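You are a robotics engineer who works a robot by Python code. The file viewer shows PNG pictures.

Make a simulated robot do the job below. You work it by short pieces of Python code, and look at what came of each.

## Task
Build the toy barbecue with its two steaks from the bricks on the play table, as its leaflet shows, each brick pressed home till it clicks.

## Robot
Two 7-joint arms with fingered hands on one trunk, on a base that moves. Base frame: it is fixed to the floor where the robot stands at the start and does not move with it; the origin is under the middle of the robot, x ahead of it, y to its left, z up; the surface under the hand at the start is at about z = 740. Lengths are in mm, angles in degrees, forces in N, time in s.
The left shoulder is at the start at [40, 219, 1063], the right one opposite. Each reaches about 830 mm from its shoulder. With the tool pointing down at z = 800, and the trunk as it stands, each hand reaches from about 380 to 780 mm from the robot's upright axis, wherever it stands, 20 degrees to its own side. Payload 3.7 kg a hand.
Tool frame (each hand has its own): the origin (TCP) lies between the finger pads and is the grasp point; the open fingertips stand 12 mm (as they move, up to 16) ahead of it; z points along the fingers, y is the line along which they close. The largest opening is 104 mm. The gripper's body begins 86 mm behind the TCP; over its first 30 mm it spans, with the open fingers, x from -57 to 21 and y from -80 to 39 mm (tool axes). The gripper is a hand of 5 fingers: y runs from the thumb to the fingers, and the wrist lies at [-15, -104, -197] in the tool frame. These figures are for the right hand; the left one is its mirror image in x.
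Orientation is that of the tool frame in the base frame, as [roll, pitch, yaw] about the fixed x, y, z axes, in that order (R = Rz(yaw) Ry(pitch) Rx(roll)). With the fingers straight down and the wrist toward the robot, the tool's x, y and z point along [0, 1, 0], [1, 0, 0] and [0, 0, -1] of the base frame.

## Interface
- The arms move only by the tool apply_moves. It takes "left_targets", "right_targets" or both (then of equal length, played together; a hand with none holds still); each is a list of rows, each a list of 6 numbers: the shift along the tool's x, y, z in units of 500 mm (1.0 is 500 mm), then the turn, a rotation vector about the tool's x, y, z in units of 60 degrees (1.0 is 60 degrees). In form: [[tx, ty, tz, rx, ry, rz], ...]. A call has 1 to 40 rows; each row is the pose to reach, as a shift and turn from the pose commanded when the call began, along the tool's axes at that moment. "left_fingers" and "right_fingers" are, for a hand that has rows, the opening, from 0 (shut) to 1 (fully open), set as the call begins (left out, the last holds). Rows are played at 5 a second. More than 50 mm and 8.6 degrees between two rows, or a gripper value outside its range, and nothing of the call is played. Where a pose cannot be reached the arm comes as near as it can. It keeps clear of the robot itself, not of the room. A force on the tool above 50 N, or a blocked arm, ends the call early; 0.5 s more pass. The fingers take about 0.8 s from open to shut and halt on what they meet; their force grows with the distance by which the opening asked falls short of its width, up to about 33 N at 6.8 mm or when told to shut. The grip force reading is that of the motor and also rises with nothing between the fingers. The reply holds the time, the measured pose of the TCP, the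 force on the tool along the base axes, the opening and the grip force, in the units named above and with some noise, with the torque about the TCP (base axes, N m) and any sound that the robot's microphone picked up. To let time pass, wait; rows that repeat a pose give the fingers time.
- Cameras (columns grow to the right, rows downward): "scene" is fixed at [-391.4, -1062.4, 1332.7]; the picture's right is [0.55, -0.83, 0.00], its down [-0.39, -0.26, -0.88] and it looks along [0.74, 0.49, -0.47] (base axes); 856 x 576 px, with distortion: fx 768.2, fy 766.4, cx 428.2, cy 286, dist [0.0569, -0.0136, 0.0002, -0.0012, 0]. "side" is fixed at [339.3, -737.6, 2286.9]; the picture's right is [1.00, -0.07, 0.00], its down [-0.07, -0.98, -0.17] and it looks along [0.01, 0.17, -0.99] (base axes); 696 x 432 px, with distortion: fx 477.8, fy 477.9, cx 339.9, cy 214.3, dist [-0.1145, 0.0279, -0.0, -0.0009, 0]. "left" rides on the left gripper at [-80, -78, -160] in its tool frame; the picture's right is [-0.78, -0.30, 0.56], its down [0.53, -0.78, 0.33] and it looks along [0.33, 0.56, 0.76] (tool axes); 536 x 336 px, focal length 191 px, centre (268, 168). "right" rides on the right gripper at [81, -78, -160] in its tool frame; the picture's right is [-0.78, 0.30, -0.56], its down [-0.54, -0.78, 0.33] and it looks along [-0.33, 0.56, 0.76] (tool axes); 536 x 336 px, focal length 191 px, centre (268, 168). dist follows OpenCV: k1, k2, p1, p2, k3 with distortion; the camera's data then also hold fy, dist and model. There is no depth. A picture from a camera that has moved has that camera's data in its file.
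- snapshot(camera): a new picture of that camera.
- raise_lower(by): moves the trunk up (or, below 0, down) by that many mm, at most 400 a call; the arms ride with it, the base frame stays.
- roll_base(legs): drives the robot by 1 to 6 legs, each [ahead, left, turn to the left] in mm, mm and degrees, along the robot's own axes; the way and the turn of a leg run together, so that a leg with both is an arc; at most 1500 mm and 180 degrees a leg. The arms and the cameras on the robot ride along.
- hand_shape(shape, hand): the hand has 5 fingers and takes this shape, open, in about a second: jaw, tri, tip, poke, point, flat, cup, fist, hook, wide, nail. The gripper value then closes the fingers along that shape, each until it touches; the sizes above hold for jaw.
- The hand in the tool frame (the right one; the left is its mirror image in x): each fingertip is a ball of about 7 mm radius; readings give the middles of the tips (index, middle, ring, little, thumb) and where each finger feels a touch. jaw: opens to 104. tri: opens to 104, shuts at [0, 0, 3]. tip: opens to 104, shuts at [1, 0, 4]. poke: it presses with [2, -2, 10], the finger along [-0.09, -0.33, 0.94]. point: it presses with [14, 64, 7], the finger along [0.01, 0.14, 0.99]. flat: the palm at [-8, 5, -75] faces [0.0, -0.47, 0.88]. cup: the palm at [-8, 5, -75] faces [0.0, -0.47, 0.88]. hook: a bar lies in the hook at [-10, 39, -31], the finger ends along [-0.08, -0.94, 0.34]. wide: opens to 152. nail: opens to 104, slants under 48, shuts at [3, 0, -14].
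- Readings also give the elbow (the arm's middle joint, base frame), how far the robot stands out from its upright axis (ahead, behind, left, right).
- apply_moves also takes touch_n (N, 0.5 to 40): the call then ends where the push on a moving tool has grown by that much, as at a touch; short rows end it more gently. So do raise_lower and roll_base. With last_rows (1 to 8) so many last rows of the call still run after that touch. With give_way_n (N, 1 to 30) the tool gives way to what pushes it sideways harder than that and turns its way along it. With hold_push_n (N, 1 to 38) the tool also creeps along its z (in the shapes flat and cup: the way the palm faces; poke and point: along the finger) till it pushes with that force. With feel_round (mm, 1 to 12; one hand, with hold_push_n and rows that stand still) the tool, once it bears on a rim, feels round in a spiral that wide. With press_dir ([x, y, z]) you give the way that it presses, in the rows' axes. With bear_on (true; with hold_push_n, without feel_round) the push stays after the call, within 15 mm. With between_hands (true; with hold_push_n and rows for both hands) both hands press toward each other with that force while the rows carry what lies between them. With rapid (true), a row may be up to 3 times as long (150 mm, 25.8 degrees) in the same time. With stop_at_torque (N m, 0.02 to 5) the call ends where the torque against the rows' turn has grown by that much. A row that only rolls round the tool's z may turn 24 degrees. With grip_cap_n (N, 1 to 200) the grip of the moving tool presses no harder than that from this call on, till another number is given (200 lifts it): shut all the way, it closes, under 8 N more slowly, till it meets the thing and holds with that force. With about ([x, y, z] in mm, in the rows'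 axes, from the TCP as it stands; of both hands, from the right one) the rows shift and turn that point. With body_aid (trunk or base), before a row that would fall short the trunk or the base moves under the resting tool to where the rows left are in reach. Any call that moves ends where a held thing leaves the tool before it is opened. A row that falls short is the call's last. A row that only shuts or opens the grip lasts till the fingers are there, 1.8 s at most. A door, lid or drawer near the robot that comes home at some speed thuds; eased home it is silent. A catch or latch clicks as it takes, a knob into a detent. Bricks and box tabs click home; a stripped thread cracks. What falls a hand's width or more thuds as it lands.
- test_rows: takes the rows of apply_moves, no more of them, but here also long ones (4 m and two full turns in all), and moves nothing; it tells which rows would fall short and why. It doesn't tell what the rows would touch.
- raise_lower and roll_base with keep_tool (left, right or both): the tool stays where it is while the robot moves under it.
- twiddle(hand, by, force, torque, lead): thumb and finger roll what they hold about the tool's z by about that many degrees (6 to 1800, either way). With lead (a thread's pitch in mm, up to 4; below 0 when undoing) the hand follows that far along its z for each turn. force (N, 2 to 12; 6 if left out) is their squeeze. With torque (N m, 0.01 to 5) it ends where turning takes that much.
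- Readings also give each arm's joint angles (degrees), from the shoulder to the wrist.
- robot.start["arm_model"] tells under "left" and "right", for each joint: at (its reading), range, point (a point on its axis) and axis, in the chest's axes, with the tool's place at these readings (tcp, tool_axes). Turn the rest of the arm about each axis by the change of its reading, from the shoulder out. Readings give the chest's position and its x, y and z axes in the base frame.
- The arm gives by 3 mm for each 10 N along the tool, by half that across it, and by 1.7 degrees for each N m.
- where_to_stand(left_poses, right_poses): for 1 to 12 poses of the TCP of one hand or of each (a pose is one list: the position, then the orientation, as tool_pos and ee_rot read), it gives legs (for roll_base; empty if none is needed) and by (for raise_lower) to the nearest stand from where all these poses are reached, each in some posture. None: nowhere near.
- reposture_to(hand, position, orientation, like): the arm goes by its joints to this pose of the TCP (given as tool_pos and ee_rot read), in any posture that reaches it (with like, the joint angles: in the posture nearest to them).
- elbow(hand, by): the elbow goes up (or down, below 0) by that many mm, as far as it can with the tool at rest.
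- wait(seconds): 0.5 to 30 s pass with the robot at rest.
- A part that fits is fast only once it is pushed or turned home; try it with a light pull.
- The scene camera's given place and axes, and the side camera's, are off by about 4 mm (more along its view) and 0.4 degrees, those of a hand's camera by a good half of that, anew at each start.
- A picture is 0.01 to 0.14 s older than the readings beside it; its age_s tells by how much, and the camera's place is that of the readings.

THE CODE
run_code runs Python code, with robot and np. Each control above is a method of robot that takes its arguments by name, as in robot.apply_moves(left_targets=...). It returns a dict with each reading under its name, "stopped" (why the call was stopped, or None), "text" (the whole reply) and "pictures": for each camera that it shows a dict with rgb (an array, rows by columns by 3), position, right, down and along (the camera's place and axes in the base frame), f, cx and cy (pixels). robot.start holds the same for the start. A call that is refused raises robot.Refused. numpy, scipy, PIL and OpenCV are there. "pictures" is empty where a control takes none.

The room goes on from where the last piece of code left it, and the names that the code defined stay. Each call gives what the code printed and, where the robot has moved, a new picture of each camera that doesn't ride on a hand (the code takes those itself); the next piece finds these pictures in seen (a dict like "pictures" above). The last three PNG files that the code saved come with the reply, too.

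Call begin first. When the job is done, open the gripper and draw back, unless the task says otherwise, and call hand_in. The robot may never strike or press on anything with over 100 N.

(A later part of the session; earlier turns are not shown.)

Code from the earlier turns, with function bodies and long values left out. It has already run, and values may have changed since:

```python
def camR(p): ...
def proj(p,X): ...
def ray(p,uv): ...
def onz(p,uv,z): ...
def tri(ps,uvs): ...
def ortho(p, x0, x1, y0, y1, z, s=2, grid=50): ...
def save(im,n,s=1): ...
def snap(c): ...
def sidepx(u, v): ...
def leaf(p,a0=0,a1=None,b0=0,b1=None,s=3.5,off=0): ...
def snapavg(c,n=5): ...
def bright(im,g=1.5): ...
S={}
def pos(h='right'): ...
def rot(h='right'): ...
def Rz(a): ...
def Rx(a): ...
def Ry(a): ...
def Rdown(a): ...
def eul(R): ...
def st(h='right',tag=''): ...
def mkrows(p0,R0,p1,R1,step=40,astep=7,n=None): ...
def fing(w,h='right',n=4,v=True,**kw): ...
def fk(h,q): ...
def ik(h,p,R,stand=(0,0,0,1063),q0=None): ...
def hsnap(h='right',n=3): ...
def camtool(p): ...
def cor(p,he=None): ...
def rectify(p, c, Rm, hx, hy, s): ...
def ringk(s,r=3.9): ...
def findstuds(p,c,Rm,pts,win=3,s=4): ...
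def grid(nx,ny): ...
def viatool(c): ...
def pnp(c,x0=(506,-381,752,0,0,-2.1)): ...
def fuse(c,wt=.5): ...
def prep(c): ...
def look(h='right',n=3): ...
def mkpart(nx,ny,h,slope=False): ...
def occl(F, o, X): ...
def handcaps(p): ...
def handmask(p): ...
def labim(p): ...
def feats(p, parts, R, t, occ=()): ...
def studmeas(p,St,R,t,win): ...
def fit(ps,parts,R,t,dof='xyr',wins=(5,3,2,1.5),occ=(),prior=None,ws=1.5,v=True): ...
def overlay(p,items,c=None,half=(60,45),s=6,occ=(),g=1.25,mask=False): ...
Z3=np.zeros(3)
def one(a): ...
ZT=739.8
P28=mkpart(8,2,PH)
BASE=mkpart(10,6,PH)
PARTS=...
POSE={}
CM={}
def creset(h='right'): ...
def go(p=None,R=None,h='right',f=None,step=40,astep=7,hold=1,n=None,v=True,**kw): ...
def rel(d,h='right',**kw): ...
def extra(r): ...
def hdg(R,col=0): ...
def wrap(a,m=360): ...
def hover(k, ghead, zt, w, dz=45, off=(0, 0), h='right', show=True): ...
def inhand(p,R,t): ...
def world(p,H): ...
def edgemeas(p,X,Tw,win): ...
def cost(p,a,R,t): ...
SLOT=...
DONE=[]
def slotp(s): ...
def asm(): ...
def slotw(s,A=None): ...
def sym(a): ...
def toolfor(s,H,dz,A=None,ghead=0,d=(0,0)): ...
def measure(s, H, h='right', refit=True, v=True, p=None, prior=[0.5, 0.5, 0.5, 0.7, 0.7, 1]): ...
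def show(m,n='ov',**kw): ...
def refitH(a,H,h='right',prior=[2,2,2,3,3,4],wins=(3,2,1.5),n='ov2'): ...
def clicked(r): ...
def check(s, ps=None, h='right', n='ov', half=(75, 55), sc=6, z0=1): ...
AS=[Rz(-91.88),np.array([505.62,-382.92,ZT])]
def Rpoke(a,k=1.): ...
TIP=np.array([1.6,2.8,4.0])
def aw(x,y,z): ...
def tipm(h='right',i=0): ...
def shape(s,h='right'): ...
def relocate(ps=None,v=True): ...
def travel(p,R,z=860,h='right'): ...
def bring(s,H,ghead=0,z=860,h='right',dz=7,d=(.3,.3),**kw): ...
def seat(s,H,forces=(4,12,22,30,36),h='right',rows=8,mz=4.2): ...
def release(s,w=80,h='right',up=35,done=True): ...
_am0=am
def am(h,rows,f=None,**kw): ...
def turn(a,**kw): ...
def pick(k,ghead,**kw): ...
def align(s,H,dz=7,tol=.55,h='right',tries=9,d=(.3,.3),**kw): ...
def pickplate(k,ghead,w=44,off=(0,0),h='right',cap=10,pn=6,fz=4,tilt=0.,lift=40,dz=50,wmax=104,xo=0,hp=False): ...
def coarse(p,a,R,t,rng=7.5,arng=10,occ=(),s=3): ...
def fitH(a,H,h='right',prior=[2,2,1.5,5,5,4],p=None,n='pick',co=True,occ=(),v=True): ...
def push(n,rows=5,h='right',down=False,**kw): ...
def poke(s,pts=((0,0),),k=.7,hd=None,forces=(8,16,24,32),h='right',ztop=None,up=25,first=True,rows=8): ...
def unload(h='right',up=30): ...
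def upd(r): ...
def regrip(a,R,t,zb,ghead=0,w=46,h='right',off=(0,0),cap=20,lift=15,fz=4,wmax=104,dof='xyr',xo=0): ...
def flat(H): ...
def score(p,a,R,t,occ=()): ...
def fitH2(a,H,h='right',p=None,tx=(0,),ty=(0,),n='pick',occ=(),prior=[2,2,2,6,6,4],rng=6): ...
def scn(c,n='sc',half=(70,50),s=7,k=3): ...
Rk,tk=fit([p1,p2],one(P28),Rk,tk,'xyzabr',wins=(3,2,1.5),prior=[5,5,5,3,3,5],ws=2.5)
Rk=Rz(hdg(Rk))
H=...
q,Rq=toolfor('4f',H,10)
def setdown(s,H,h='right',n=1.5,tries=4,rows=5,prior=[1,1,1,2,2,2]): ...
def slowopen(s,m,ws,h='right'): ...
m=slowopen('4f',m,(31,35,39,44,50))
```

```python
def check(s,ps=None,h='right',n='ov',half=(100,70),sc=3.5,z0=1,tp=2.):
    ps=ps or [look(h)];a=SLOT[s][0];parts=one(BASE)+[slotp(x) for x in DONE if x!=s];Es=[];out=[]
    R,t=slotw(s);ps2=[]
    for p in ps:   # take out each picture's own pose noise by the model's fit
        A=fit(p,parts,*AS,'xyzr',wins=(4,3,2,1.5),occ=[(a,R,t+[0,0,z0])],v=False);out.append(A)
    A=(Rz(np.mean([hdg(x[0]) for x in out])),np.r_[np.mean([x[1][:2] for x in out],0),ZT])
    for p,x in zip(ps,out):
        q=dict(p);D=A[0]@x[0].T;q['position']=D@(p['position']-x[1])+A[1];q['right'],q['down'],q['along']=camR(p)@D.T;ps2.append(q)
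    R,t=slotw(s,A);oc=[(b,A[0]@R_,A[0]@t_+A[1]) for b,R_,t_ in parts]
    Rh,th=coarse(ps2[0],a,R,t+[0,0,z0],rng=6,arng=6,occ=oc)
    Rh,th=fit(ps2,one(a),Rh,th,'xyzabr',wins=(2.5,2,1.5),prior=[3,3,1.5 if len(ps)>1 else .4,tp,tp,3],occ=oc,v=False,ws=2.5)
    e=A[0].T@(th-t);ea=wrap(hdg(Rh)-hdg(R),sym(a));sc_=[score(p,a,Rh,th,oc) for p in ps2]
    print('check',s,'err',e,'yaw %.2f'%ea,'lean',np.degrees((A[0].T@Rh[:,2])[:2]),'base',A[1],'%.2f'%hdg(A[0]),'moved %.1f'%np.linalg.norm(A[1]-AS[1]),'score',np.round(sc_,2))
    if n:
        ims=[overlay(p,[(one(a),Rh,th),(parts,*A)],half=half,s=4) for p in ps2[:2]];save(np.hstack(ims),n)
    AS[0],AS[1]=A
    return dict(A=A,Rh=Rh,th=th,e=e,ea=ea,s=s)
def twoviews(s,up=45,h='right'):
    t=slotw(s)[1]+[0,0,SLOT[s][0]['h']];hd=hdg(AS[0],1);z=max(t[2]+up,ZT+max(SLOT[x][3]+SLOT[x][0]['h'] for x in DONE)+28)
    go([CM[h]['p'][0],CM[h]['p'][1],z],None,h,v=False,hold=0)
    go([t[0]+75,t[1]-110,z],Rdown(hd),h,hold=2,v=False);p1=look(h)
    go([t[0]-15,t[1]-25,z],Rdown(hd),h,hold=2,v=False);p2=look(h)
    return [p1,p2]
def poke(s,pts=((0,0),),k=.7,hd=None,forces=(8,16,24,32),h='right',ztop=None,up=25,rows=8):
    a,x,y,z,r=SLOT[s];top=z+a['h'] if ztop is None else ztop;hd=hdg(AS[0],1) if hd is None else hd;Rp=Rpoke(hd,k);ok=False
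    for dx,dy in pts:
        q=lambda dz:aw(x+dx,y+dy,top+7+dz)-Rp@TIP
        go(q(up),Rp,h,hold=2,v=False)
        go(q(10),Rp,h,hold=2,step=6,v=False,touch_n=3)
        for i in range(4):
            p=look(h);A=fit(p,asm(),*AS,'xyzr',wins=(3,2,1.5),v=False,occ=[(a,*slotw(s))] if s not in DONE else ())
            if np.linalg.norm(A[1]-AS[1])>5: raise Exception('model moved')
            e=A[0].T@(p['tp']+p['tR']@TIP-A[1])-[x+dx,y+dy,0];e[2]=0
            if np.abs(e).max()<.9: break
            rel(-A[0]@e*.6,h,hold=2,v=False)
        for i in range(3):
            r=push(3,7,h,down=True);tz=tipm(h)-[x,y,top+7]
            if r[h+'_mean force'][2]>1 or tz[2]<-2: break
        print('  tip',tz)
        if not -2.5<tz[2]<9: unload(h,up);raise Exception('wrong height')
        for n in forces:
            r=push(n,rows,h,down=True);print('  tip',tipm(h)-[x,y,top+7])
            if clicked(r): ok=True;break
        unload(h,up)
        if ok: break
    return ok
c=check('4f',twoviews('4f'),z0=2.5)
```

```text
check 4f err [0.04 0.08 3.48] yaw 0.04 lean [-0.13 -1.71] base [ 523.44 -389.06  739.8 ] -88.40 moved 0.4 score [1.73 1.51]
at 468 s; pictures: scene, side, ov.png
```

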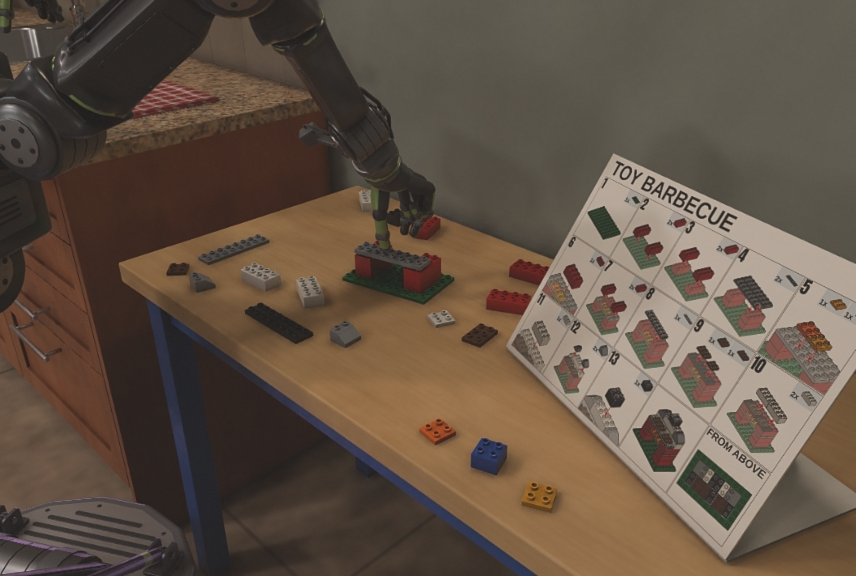

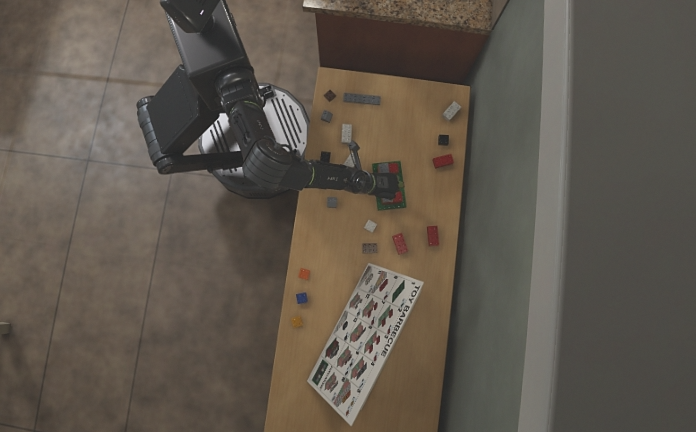

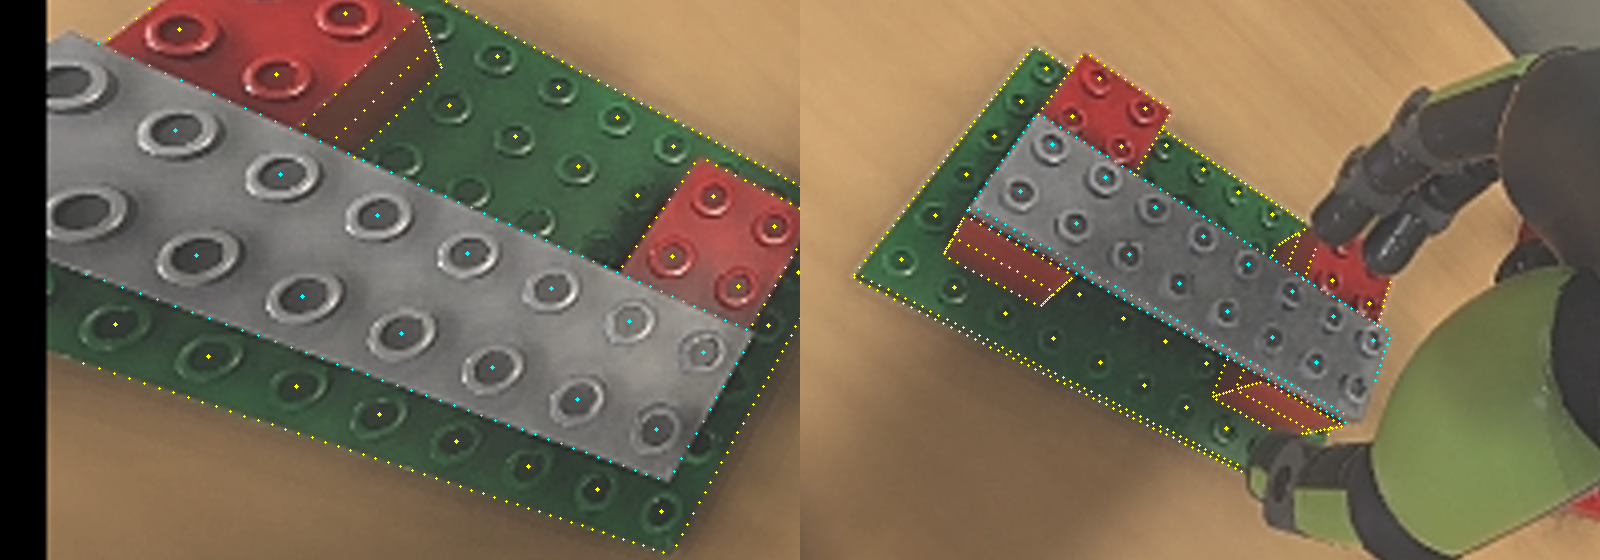

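```python
shape('poke')
ok=poke('4f',[(0,0),(-48,0),(48,0)]);print(ok)
c=check('4f',twoviews('4f'),z0=0.5)
```

```text
push3 t475.4 r [504.5, -391.2, 805.3] hd1.0 [166.1, -3.5] F [0.41, 0.02, 0.98] w 0.1 g 0.1  ['right_touch: [[4.0, 1.3, 8.9], -, -, -, -]']
push3 t477.3 r [504.2, -391.1, 804.9] hd1.0 [166.2, -3.5] F [0.23, 0.21, 3.14] w 0.1 g 0.1  ['right_touch: [[1.9, -0.8, 6.6], -, -, -, -]']
  tip [ 0.12 -2.78  4.02]
push8 t479.5 r [502.8, -392.2, 803.2] hd1.1 [166.1, -3.6] F [-0.81, -0.32, 7.35] w 0.1 g 0.0  ['right_touch: [[4.2, 3.0, 10.1], -, -, -, -]']
  tip [ 1.17 -4.2   2.32]
push16 t481.6 r [505.4, -392.1, 801.2] hd1.1 [165.5, -3.6] F [-0.72, -0.39, 13.93] w 0.1 g 0.1  ['right_touch: [[3.4, 1.6, 9.9], -, -, -, -]']
  tip [-0.28 -1.78  1.61]
   >> 483.7 heard: click
push24 t483.7 r [506.7, -391.0, 800.5] hd0.9 [165.4, -3.7] F [5.46, -1.74, 22.04] w 0.1 g 0.0  ['right_touch: [[5.6, -3.3, 8.8], -, -, -, -]', 'heard: click']
  tip [-2.06 -6.75  0.14]
True
check 4f err [-0.01 -6.75  0.22] yaw 0.05 lean [ 0.24 -1.54] base [ 522.42 -387.9   739.8 ] -88.35 moved 1.5 score [1.78 1.27]
at 493 s; pictures: scene, side, ov.png
```

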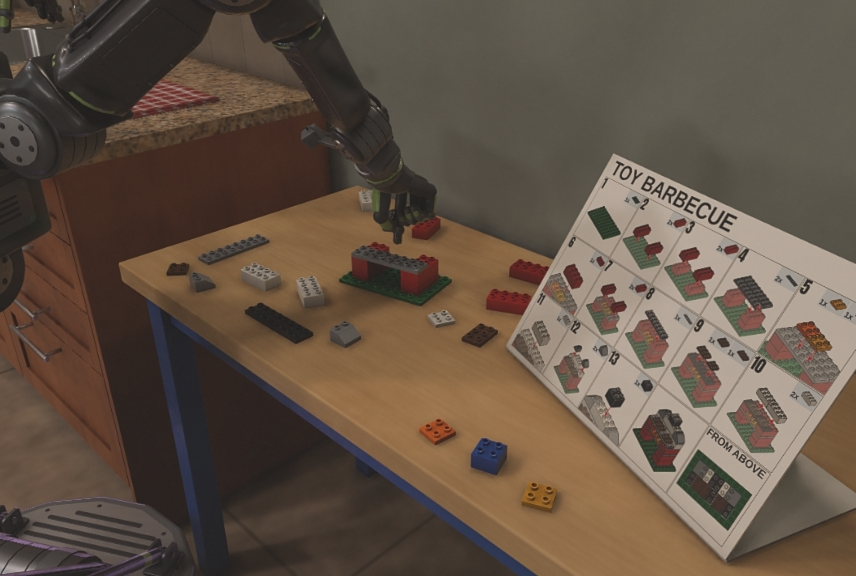

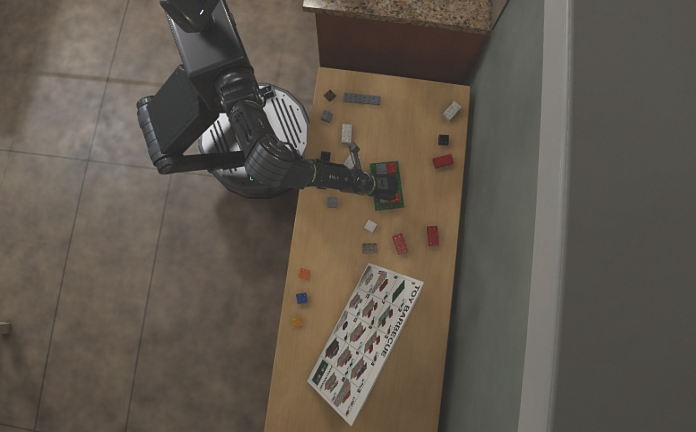

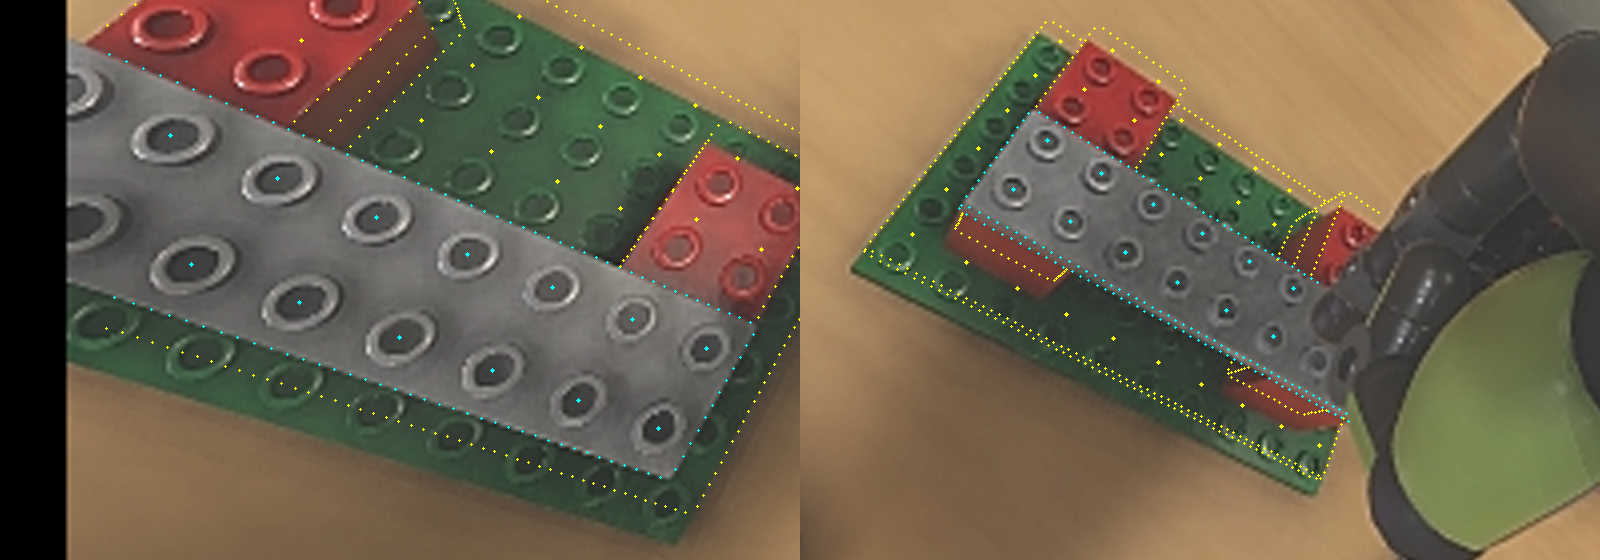

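```python
DONE.append('4f')
def mscore(p,parts,R,t,occ=()):
    E,Tn,St=feats(p,parts,R,t,occ)
    u,n,w=edgemeas(p,E@R.T+t,Tn@R.T,1.5);e=((proj(p,E@R.T+t)-u)*n).sum(1)
    sm=studmeas(p,St,R,t,2.5) if len(St) else [];s=sum(min(x[2]/.12,1)*np.exp(-np.sum((proj(p,x[0]@R.T+t)-x[1])**2)/.8) for x in sm)
    return (w*np.exp(-e*e/.4)).mean()+s/max(len(St),1)
def locate(p,parts=None,occ=(),thr=.75,rng=1):
    parts=parts or asm();A=fit(p,parts,*AS,'xyzr',wins=(3,2,1.5),occ=occ,v=False);s=mscore(p,parts,*A,occ)
    if s<thr:
        for dx in range(-rng,rng+1):
            for dy in range(-rng,rng+1):
                B=fit(p,parts,AS[0],AS[1]+AS[0]@[dx*6,dy*6,0],'xyr',wins=(5,3,2),occ=occ,v=False);B=fit(p,parts,*B,'xyzr',wins=(1.5,),occ=occ,v=False);sb=mscore(p,parts,*B,occ)
                if sb>s: s,A=sb,B
        print('  searched: score %.2f'%s,A[1])
    LASTSC[0]=s
    return A
LASTSC=[0]
def relocate(h='right',**kw):
    p=look(h);A=locate(p,**kw);print('model',A[1],'%.2f'%hdg(A[0]),'score %.2f'%LASTSC[0]);AS[0]=A[0];AS[1]=np.r_[A[1][:2],ZT];return p
p=relocate();c=check('4f',twoviews('4f'),z0=0.3)
go((480,-300,880),Rdown(-5),v=False)
shape('wide')
for w in(152,144,136,128,120):
    am('right',[[0]*6]*3,w/152);print(w,S['right_grip_width'],S['right_fingertips'])
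am('right',[[0]*6]*3,136/152);scn(pos(),half=(90,70),s=5)
```

```text
searched: score 1.43 [ 515.75 -387.91  739.98]
model [ 515.75 -387.91  739.98] -88.37 score 1.43
check 4f err [-0.01 -0.06 -0.31] yaw 0.06 lean [ 0.44 -0.84] base [ 515.69 -387.79  739.8 ] -88.33 moved 0.1 score [1.77 1.44]
152 151.8 [[6.6, 82.0, -13.6], [-11.6, 83.1, -13.3], [-27.7, 83.3, -17.4], [-45.6, 77.6, -37.4], [0.5, -84.2, -15.1]]
144 143.3 [[6.2, 78.7, -9.9], [-11.1, 79.7, -8.0], [-27.6, 80.1, -13.3], [-44.9, 75.0, -34.3], [0.5, -80.5, -11.4]]
136 136.8 [[6.1, 75.3, -7.8], [-11.3, 76.2, -5.6], [-28.0, 76.2, -10.8], [-43.9, 71.6, -31.1], [-0.6, -75.1, -8.1]]
128 128.6 [[6.4, 70.1, -4.7], [-10.8, 70.9, -3.0], [-26.9, 71.8, -8.1], [-42.5, 67.8, -26.7], [0.0, -70.8, -5.7]]
120 118.5 [[6.1, 67.1, -1.3], [-10.5, 67.2, -1.6], [-26.8, 68.1, -4.6], [-43.6, 64.8, -24.9], [-0.3, -67.9, -2.9]]
at 506 s; pictures: scene, side, ov.png, sc.png
```

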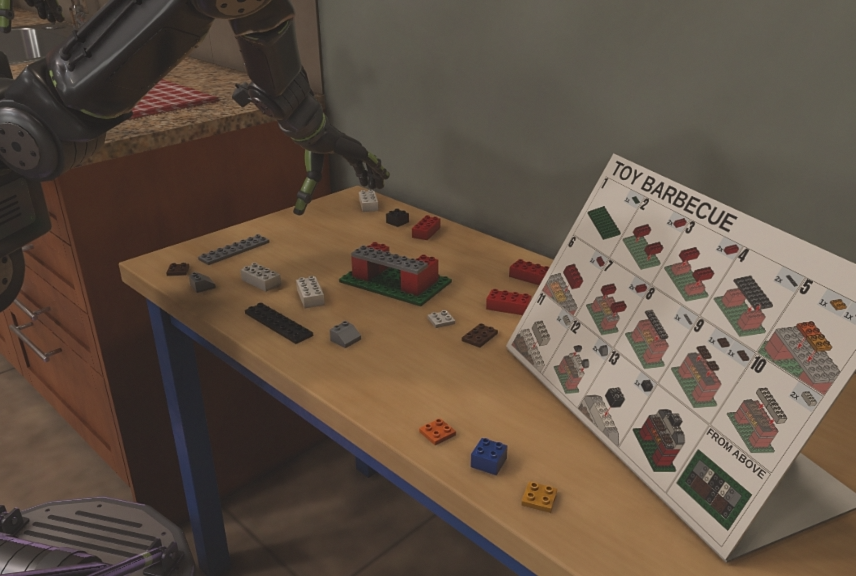

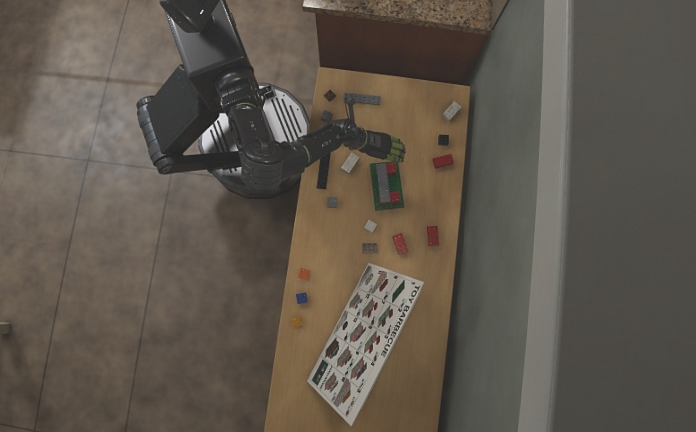

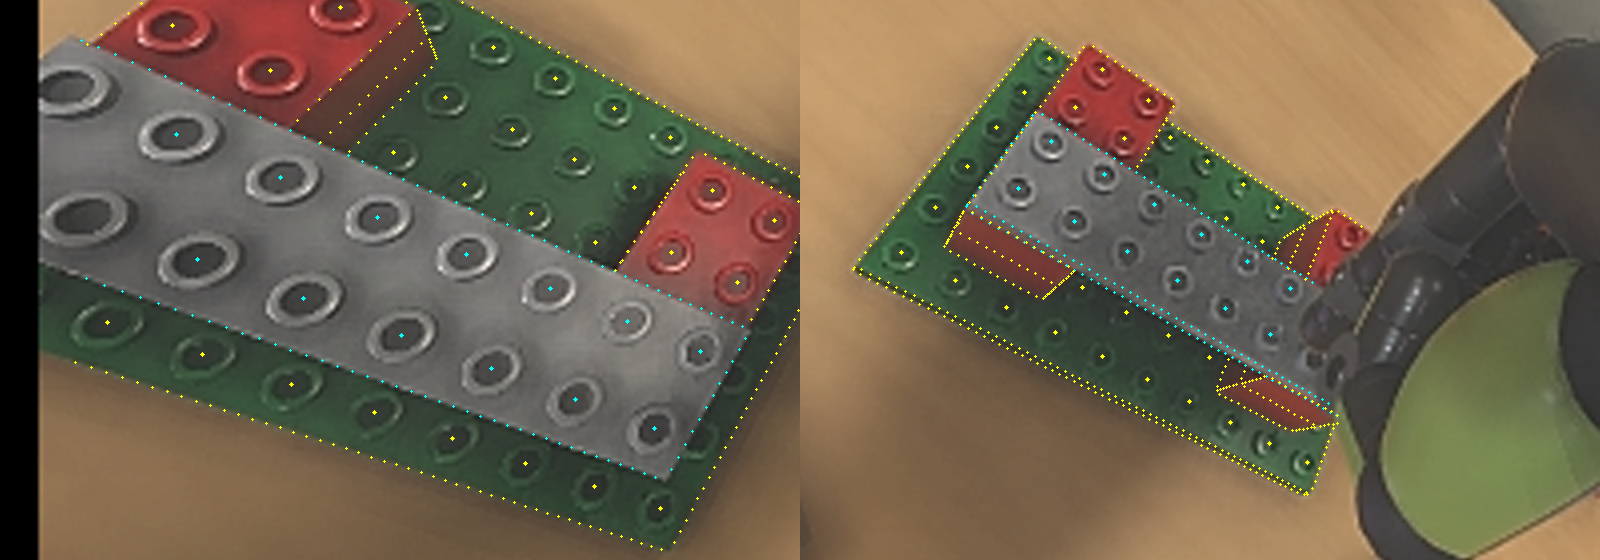

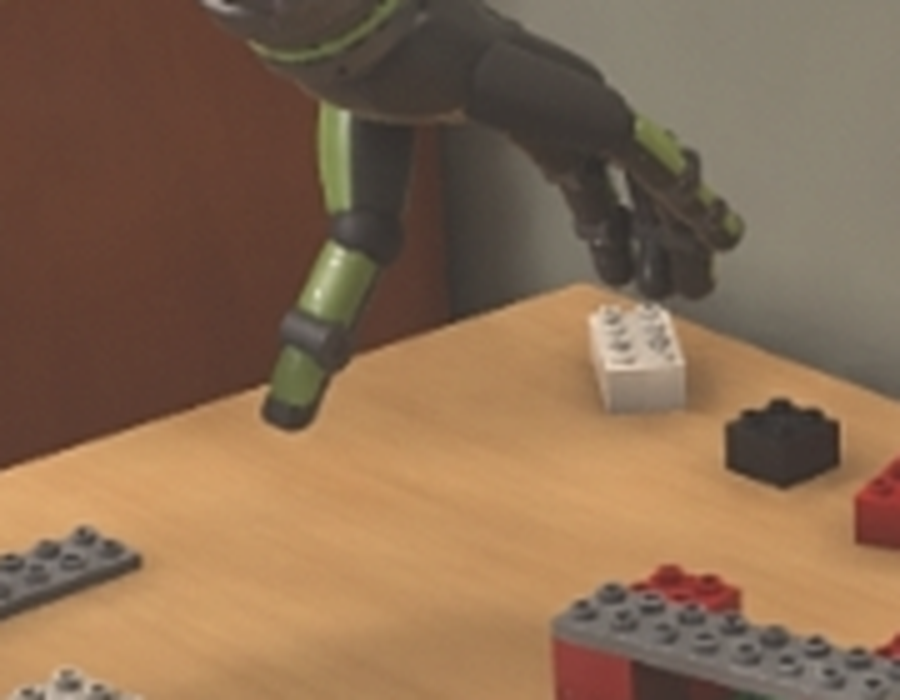

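```python
def nailpick(k,ghead,w=44,h='right',cap=5,off=(0,0),xo=-1,dz=45,lift=14):
    a=PARTS[k][0];tg,Rg=hover(k,ghead,ZT-1,w,dz=dz,off=off,h=h,show=False);tg=tg+Rg@[xo,0,0]
    r=go(tg,Rg,h,step=6,touch_n=2.5,v=False)
    if r['stopped']: raise Exception('touched')
    for i in range(4):
        p=look(h);R,t=fit(p,one(a),*POSE[k],'xyr',wins=(3,2,1.5),v=False)
        e=np.r_[(t+R@np.r_[off,0]+Rg@[xo,0,0])[:2],tg[2]]-p['tp'];et=Rg.T@e;print('pick err',et)
        if (abs(et[0])<.8 and abs(et[1])<1.) or i==3: break
        e[2]=0;rel(e*.5,h,hold=2,v=False)
    for i in range(3):
        r=push(3,6,h)
        if r[h+'_mean force'][2]>1.2: break
    r=am(h,[[0]*6]*9,0,hold_push_n=3,grip_cap_n=cap);st(h)
    p=look(h);H=fitH2(a,inhand(p,R,t),h,p=p,n=None)
    creset(h);r=_am0(h,mkrows(Z3,rot(h),[0,0,8],rot(h),step=.4));creset(h);st(h)
    p=look(h);H=fitH2(a,(H[0],H[1]+[0,0,4]),h,p=p,ty=(-4,0,4),n=None)
    if r['stopped']: raise Exception('lost')
    rel((0,0,lift),h,step=4,hold=3)
    return fitH2(a,H,h,ty=(-5,0,5))
shape('nail');fing(44,v=False)
go((459,-130,850),Rdown(45),v=False)
H=nailpick('L',80);print(S['right_elbow'],S['right_joint angles'])
```

```text
fit [458.24 -77.21 739.8 ] ang [  0.     0.   -10.11] n 262 studs 22 med 0.12 p80 0.22
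pick err [-0.07 -0.82  0.92]
push3 t516.7 r [460.8, -75.9, 733.0] hd79.7 [-179.9, 0.2] F [0.13, -0.02, -0.02] w 44.8 g 0.1  ['right_touch: [[5.3, 25.3, -7.9], -, -, -, [-2.0, -24.9, -6.1]]']
push3 t518.0 r [460.9, -75.9, 733.2] hd79.9 [179.9, 0.2] F [0.03, 0.78, 2.56] w 44.5 g 0.1  ['right_touch: [[4.9, 26.0, -5.9], -, -, -, -]']
 t520.6 r [461.0, -76.1, 732.9] hd79.7 [-179.9, 0.1] F [0.0, 0.15, 3.18] w 26.5 g 4.7  ['right_touch: [[2.1, 15.7, -9.3], -, -, -, [0.3, -16.8, -9.7]]']
H [ 1.32 -0.72 -6.18] lean [0.17 0.12] yaw 179.5 score 1.58
 t524.7 r [460.0, -76.8, 740.5] hd79.7 [-179.9, 0.1] F [-0.7, -0.1, 0.1] w 26.3 g 5.3  ['right_touch: [[1.0, 15.1, -10.6], -, -, -, [-0.4, -16.3, -8.8]]']
H [ 1.05 -0.57 -4.98] lean [4.   0.19] yaw 179.6 score 1.59
 t526.4 r [460.1, -77.0, 754.5] hd79.7 [-179.9, 0.1] F [-0.03, 0.09, -0.14] w 26.3 g 5.0  ['right_touch: [[0.1, 15.2, -9.6], -, -, -, [-0.1, -17.6, -8.9]]']
H [ 0.97 -0.87 -4.84] lean [ 4.96 -1.7 ] yaw -178.8 score 1.62
[369.2, -315.4, 1200.4] [-53.4, 141.6, 10.5, 114.0, 39.2, 9.9, 52.6]
at 526 s; pictures: scene, side, pick.png
```

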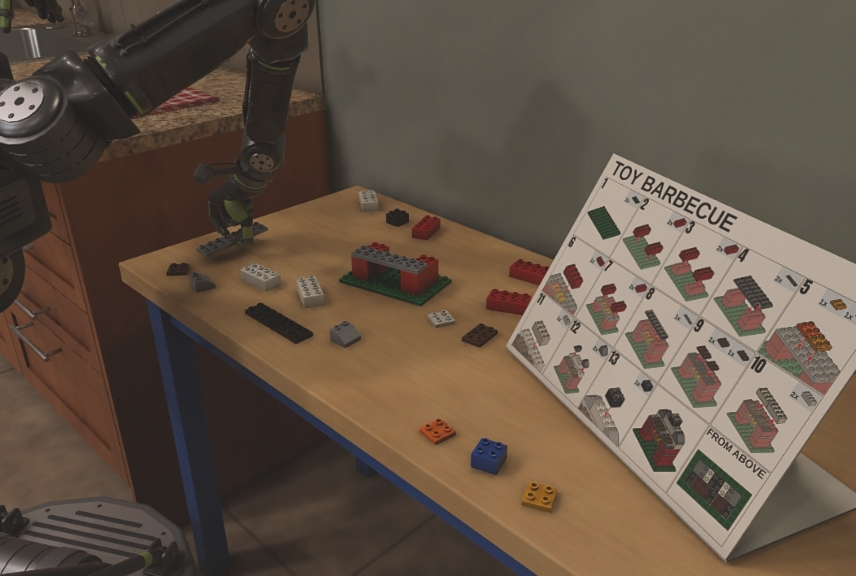

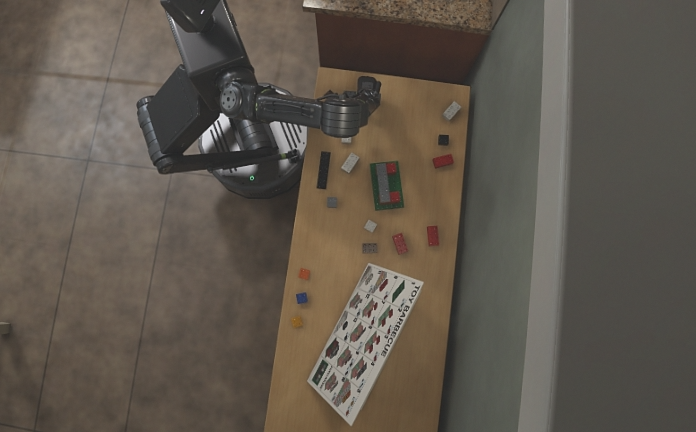

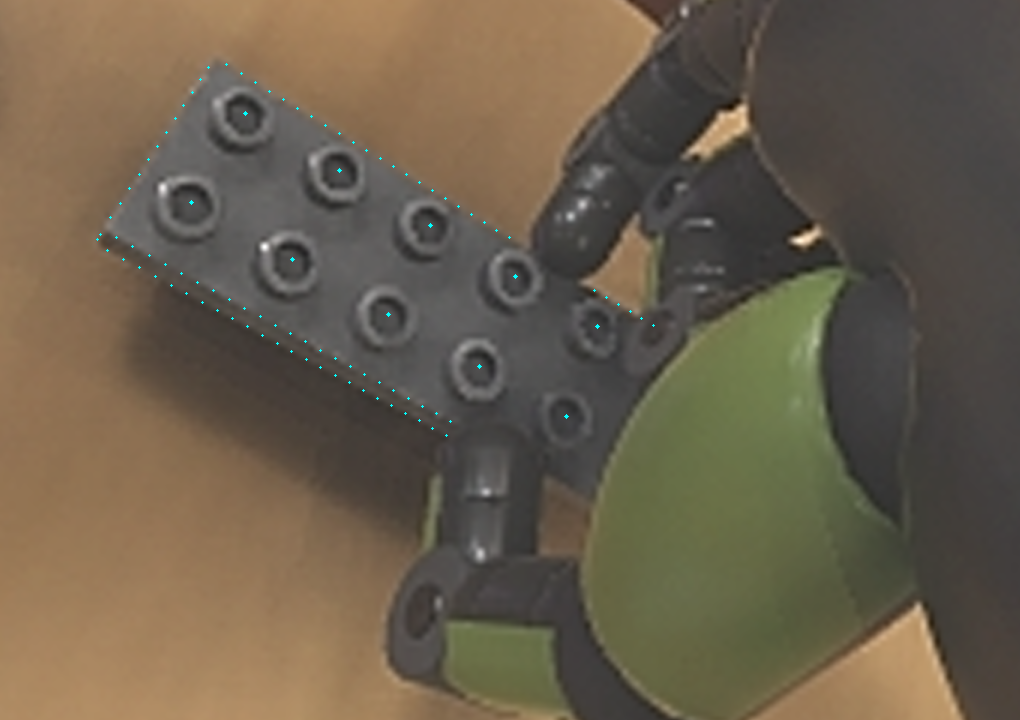

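```python
for i in range(4):
    upd(robot.wait(seconds=2));st();H=fitH2(P28,H,ty=(-3,3),n=None)
```

```text
t528.4 r [460.1, -77.0, 754.5] hd79.7 [-179.9, 0.1] F [-0.05, -0.05, -0.35] w 25.4 g 4.5  ['right_touch: [[-0.4, 14.9, -10.3], -, -, -, [0.7, -16.1, -8.8]]']
H [ 1.02 -0.86 -4.44] lean [ 5.89 -0.54] yaw -179.4 score 1.63
 t530.4 r [460.1, -77.0, 754.5] hd79.7 [-179.9, 0.1] F [0.0, 0.01, -0.14] w 25.4 g 5.2  ['right_touch: [[0.0, 16.0, -10.3], -, -, -, [0.0, -17.2, -9.6]]']
H [ 1.01 -0.86 -4.41] lean [ 5.89 -0.48] yaw -179.4 score 1.62
 t532.4 r [460.1, -77.0, 754.5] hd79.7 [-179.9, 0.1] F [-0.01, -0.11, -0.24] w 25.4 g 5.9  ['right_touch: [[0.0, 15.7, -9.0], -, -, -, [-0.1, -17.1, -9.2]]']
H [ 1.03 -0.87 -4.42] lean [ 5.82 -0.49] yaw -179.4 score 1.62
 t534.4 r [460.1, -77.0, 754.5] hd79.7 [-179.9, 0.1] F [-0.09, 0.01, -0.07] w 26.3 g 4.4  ['right_touch: [[-1.4, 14.3, -9.1], -, -, -, [-1.2, -16.7, -6.7]]']
H [ 0.92 -1.3  -4.32] lean [ 7.21 -4.54] yaw 179.7 score 1.62
at 534 s; pictures: scene, side
```

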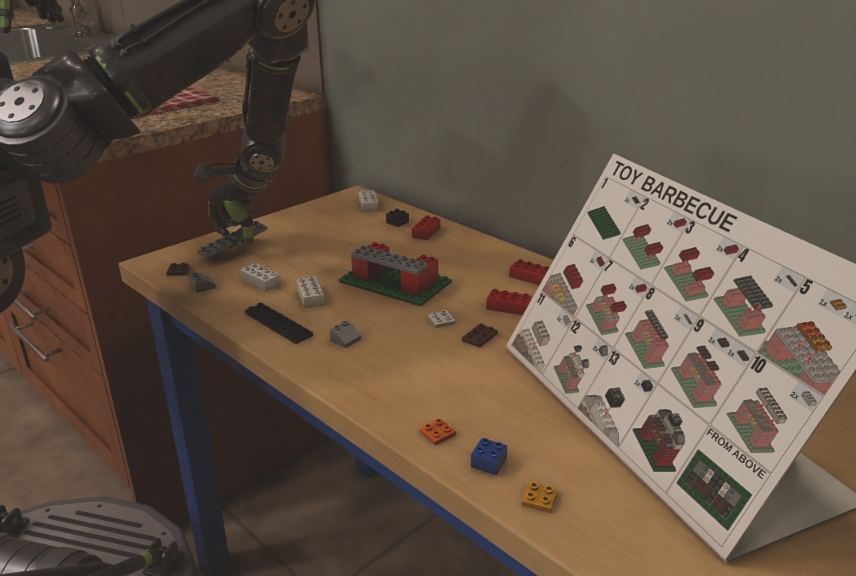

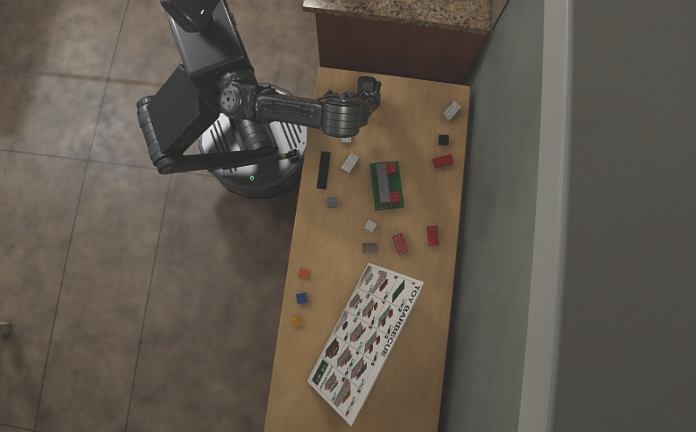

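```python
go(np.r_[pos()[:2],741],Rdown(80),step=3,hold=2,v=False)
for i in range(4):
    r=push(1.5,5)
    if r['right_mean force'][2]>.8: break
p=look();H=fitH2(P28,H,p=p,tx=(0,3),ty=(-6,-3,0,3,6),n=None);R,t=world(p,H);print(t,eul(R))
for w in(29,33,37,41,45):
    fing(w,n=2,v=False);p=look();R,t=coarse(p,P28,R,t);R,t=fit(p,one(P28),R,t,'xyzabr',wins=(2.5,2,1.5),prior=[3,3,1,3,3,3],ws=2.5);print(w,S['right_grip_width'],S['right_fingertips'][0],S['right_fingertips'][4],S['right_ft_force'],S['last'].get('right_touch'))
POSE['L']=(Rz(hdg(R)),np.r_[t[:2],ZT]);save(overlay(p,[(one(P28),R,t)],half=(85,60),s=5),'ov')
```

```text
push1.5 t537.1 r [459.2, -76.9, 739.2] hd80.1 [180.0, -0.3] F [-0.03, 0.13, -0.02] w 25.7 g 4.8  ['right_touch: [[-0.3, 14.9, -8.7], -, -, -, [-1.1, -17.2, -8.3]]']
push1.5 t538.3 r [459.0, -75.5, 735.6] hd80.1 [180.0, -0.3] F [-0.07, -0.11, 0.21] w 25.7 g 5.0  ['right_touch: [[0.7, 14.5, -8.8], -, -, -, [-0.4, -16.9, -8.4]]']
push1.5 t539.5 r [459.0, -75.8, 735.1] hd80.1 [-179.9, -0.3] F [0.03, 0.61, 1.76] w 26.2 g 5.3  ['right_touch: [[0.7, 15.5, -8.7], -, -, -, [-1.4, -16.5, -8.1]]']
H [ 0.67 -0.24 -4.16] lean [ 0.33 -2.06] yaw 179.3 score 1.54
[458.51 -76.12 740.38] [ 2.04 -0.11 -9.21]
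fit [458.48 -77.08 739.74] ang [-0.15 -0.19 -9.02] n 99 studs 10 med 0.09 p80 0.25
29 28.2 [2.1, 20.6, -12.8] [0.5, -23.3, -14.4] [-0.5, -0.1, 0.6] None
fit [458.56 -77.43 739.96] ang [-0.29 -0.37 -9.21] n 101 studs 9 med 0.09 p80 0.24
33 32.4 [2.2, 22.7, -13.2] [2.0, -25.0, -15.3] [-0.3, 0.6, 0.4] None
fit [458.48 -77.4  739.78] ang [-0.21 -0.09 -9.11] n 107 studs 10 med 0.10 p80 0.27
37 35.9 [1.1, 25.0, -12.9] [2.1, -26.5, -14.6] [0.1, 0.8, -0.2] None
fit [458.49 -77.45 739.82] ang [-0.26 -0.18 -9.18] n 112 studs 10 med 0.09 p80 0.26
41 40.4 [1.1, 27.4, -13.1] [1.6, -29.6, -15.5] [-0.5, 0.2, -0.9] None
fit [458.52 -77.41 739.8 ] ang [-0.23 -0.19 -9.16] n 114 studs 10 med 0.08 p80 0.24
45 44.9 [0.6, 30.7, -14.1] [1.4, -29.8, -15.0] [0.7, -0.3, 0.0] None
at 544 s; pictures: scene, side, ov.png
```

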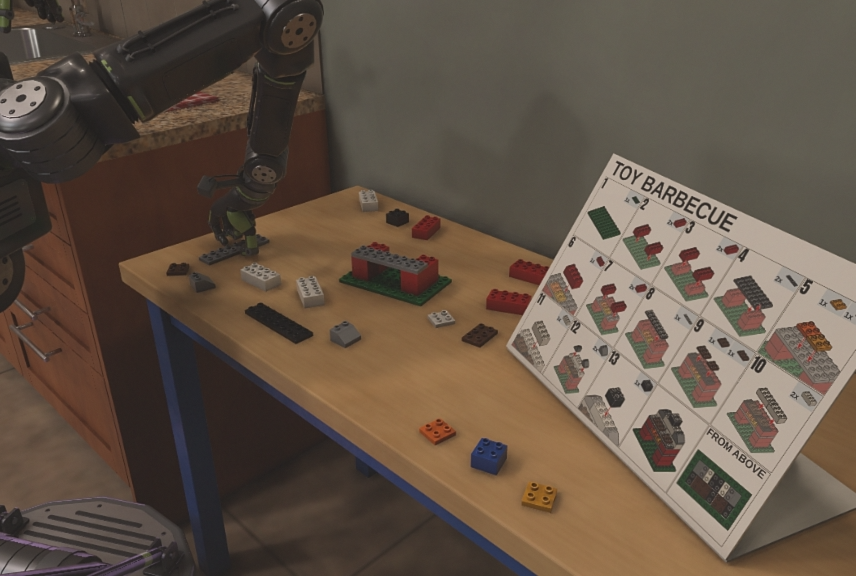

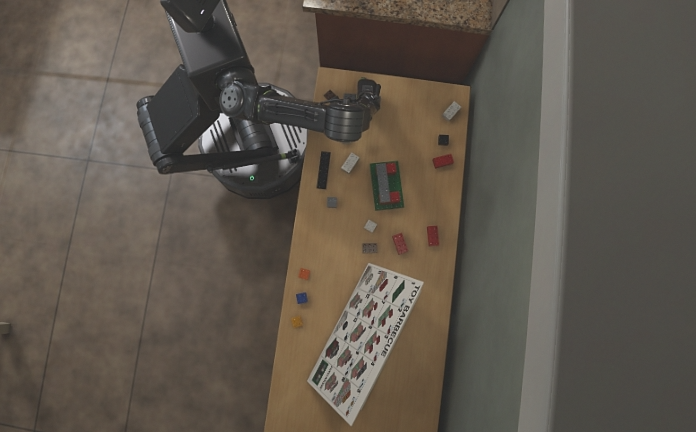

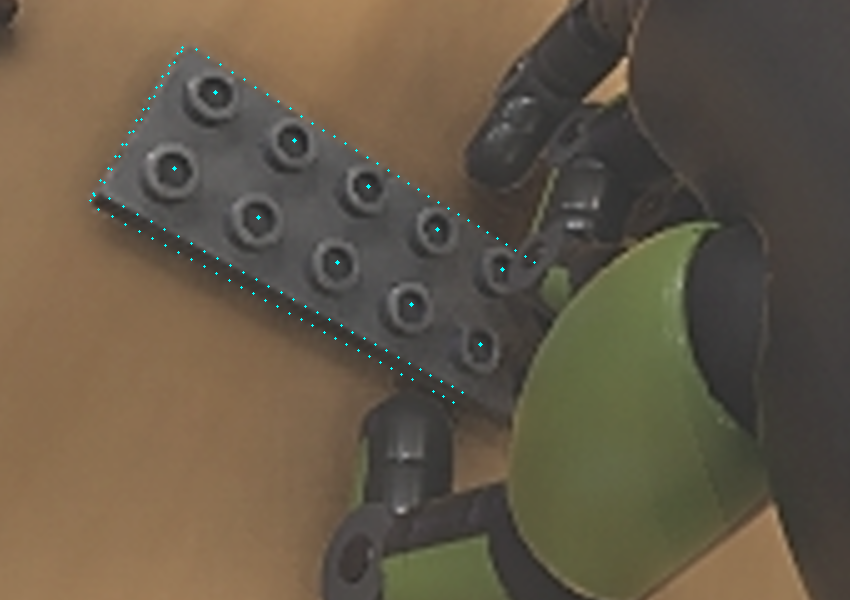

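```python
def nailat(k,zrel=-1.8,h='right',cap=5,xo=0,yo=0,off=(0,0),tries=8,zs=None):
    a=PARTS[k][0];R,t=POSE[k];creset(h)
    for i in range(tries):
        p=look(h);R,t=fit(p,one(a),R,t,'xyzr',wins=(2.5,2,1.5),v=False,ws=2.5,prior=[3,3,zs or 2,1,1,3]);Hh=inhand(p,R,t+R@np.r_[off,0]);e=Hh[1]-[xo,yo,zrel];print('in hand',Hh[1],'tcp z %.1f'%p['tp'][2])
        if (abs(e[0])<1 and abs(e[1])<1.2 and abs(e[2])<.45) or i==tries-1: break
        rel(p['tR']@e*(.9 if i==0 else .45),h,hold=2,v=False,step=3)
    r=am(h,[[0]*6]*9,0,grip_cap_n=cap);st(h)
    return fitH2(a,inhand(p,R,t),h,n=None)
H=nailat('L')
creset();r=_am0('right',mkrows(Z3,rot(),[0,0,16],rot(),step=1.5));creset();st()
for i in range(3):
    H=fitH2(P28,H,ty=(-4,0,4));upd(robot.wait(seconds=2));st()
```

```text
in hand [ 0.77 -1.16 -4.26] tcp z 735.4
in hand [-0.37 -0.49 -1.56] tcp z 737.5
 t547.3 r [457.0, -77.7, 737.3] hd80.1 [180.0, -0.3] F [0.13, -0.24, 0.9] w 24.5 g 5.4  ['right_touch: [[-1.8, 15.0, -7.5], -, -, -, [-0.7, -16.9, -6.9]]']
H [ 0.  -1.3 -1.2] lean [0.33 0.25] yaw -179.8 score 1.57
 t549.8 r [458.8, -78.4, 754.8] hd80.1 [180.0, -0.2] F [0.1, 0.4, -0.9] w 24.9 g 4.6  ['right_touch: [[-1.8, 15.4, -7.4], -, -, -, [-1.9, -17.4, -7.1]]']
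H [-0.43 -1.01 -0.87] lean [1.38 0.7 ] yaw -179.4 score 1.60
 t551.8 r [458.6, -78.4, 754.7] hd80.1 [180.0, -0.3] F [-0.01, -0.18, -0.28] w 24.9 g 5.2  ['right_touch: [[-1.4, 14.5, -6.6], -, -, -, [-2.1, -17.2, -6.6]]']
H [-0.41 -1.09 -1.02] lean [1.42 0.71] yaw -179.4 score 1.59
 t553.8 r [458.6, -78.4, 754.7] hd80.1 [180.0, -0.3] F [-0.03, -0.18, -0.18] w 24.9 g 5.1  ['right_touch: [[-2.1, 14.6, -6.8], -, -, -, [-1.9, -17.3, -6.9]]']
H [-0.41 -1.07 -0.97] lean [1.4  0.72] yaw -179.4 score 1.59
 t555.8 r [458.6, -78.4, 754.7] hd80.1 [180.0, -0.3] F [-0.03, -0.07, -0.09] w 24.9 g 5.7  ['right_touch: [[-1.5, 14.9, -7.2], -, -, -, [-2.3, -17.5, -7.2]]']
at 556 s; pictures: scene, side, pick.png
```

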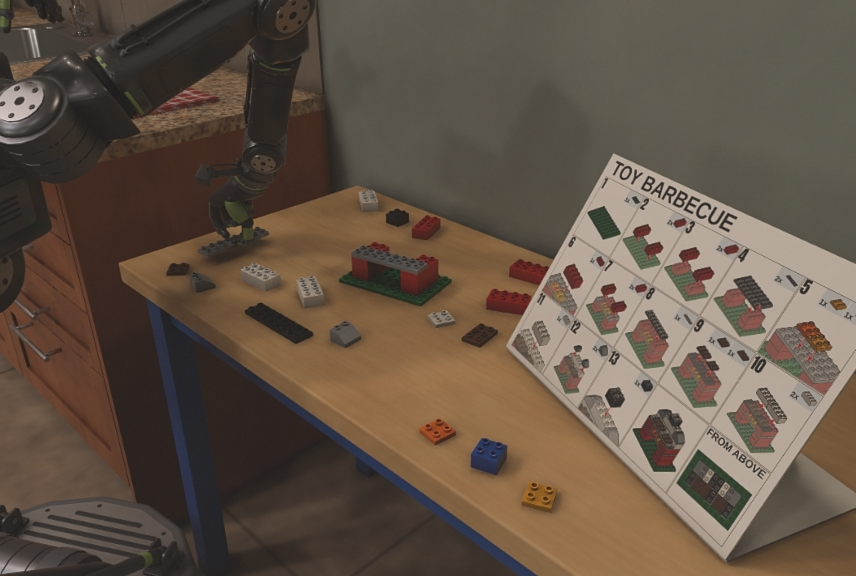

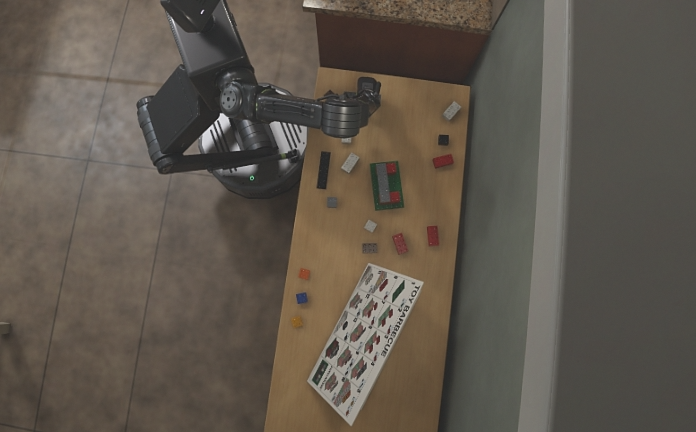

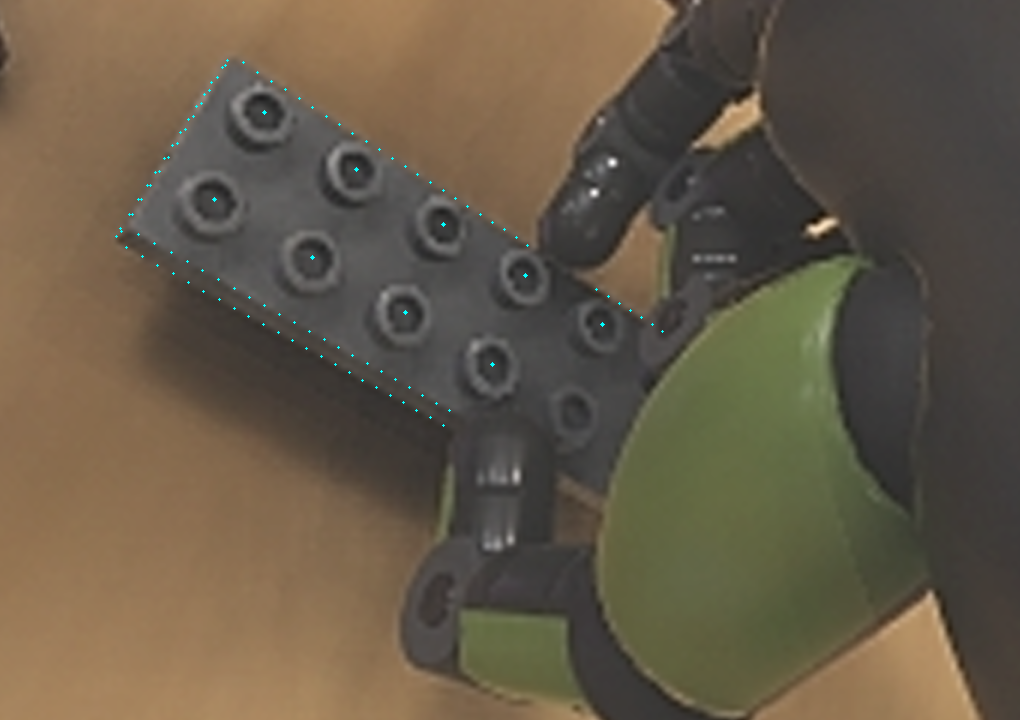

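```python
go([459,-80,820],None,step=10,v=False)
go([520,-230,825],Rdown(2),step=15,astep=4,v=False);H=fitH2(P28,H,n=None)
def measure(s,H,h='right',refit=True,v=True,p=None,prior=[.5,.5,.5,.7,.7,1]):
    p=p or look(h);a=SLOT[s][0];Rh,th=world(p,H)
    A=locate(p,occ=[(a,Rh,th)],thr=.6);oc=[(b,A[0]@R_,A[0]@t_+A[1]) for b,R_,t_ in asm()]
    if refit: Rh,th=fit(p,one(a),Rh,th,'xyzabr',wins=(2,1.5),prior=prior,occ=oc,v=False,ws=2.5)
    R,t=slotw(s,A);e=A[0].T@(th-t);ea=wrap(hdg(Rh)-hdg(R),sym(a));tl=A[0].T@Rh[:,2];sc=score(p,a,Rh,th,oc)
    print(s,'err',e,'yaw %.2f'%ea,'lean',np.degrees(tl[:2]),'base',A[1],'%.2f'%hdg(A[0]),'sc %.2f %.2f'%(LASTSC[0],sc))
    return dict(p=p,A=A,e=e,ea=ea,Rh=Rh,th=th,s=s,sc=sc)
def setAS(m): AS[0]=m['A'][0];AS[1]=np.r_[m['A'][1][:2],ZT]
q,Rq=toolfor('4b',H,32);go(q,Rq,step=15,hold=2,v=False);m=measure('4b',H);setAS(m)
q,Rq=toolfor('4b',H,11,d=(0,.7));go(q,Rq,step=5,hold=2,v=False,touch_n=2)
m=align('4b',H,dz=9,d=(0,.7));show(m,half=(100,70),s=5);scn(slotw('4b')[1])
```

```text
H [-0.75 -0.59 -0.09] lean [ 2.37 -1.25] yaw -179.3 score 1.56
4b err [ 0.76 -0.44 30.31] yaw 0.07 lean [-0.23  0.71] base [ 515.22 -388.42  739.76] -88.37 sc 1.33 1.55
4b err [-0.36  1.08  9.45] yaw 0.63 lean [0.02 1.17] base [ 516.08 -388.44  740.14] -88.24 sc 1.33 1.56
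4b err [-0.03  0.72  9.93] yaw 0.10 lean [-0.03  1.23] base [ 516.   -388.17  739.84] -88.24 sc 1.32 1.56
at 567 s; pictures: scene, side, ov.png, sc.png
```

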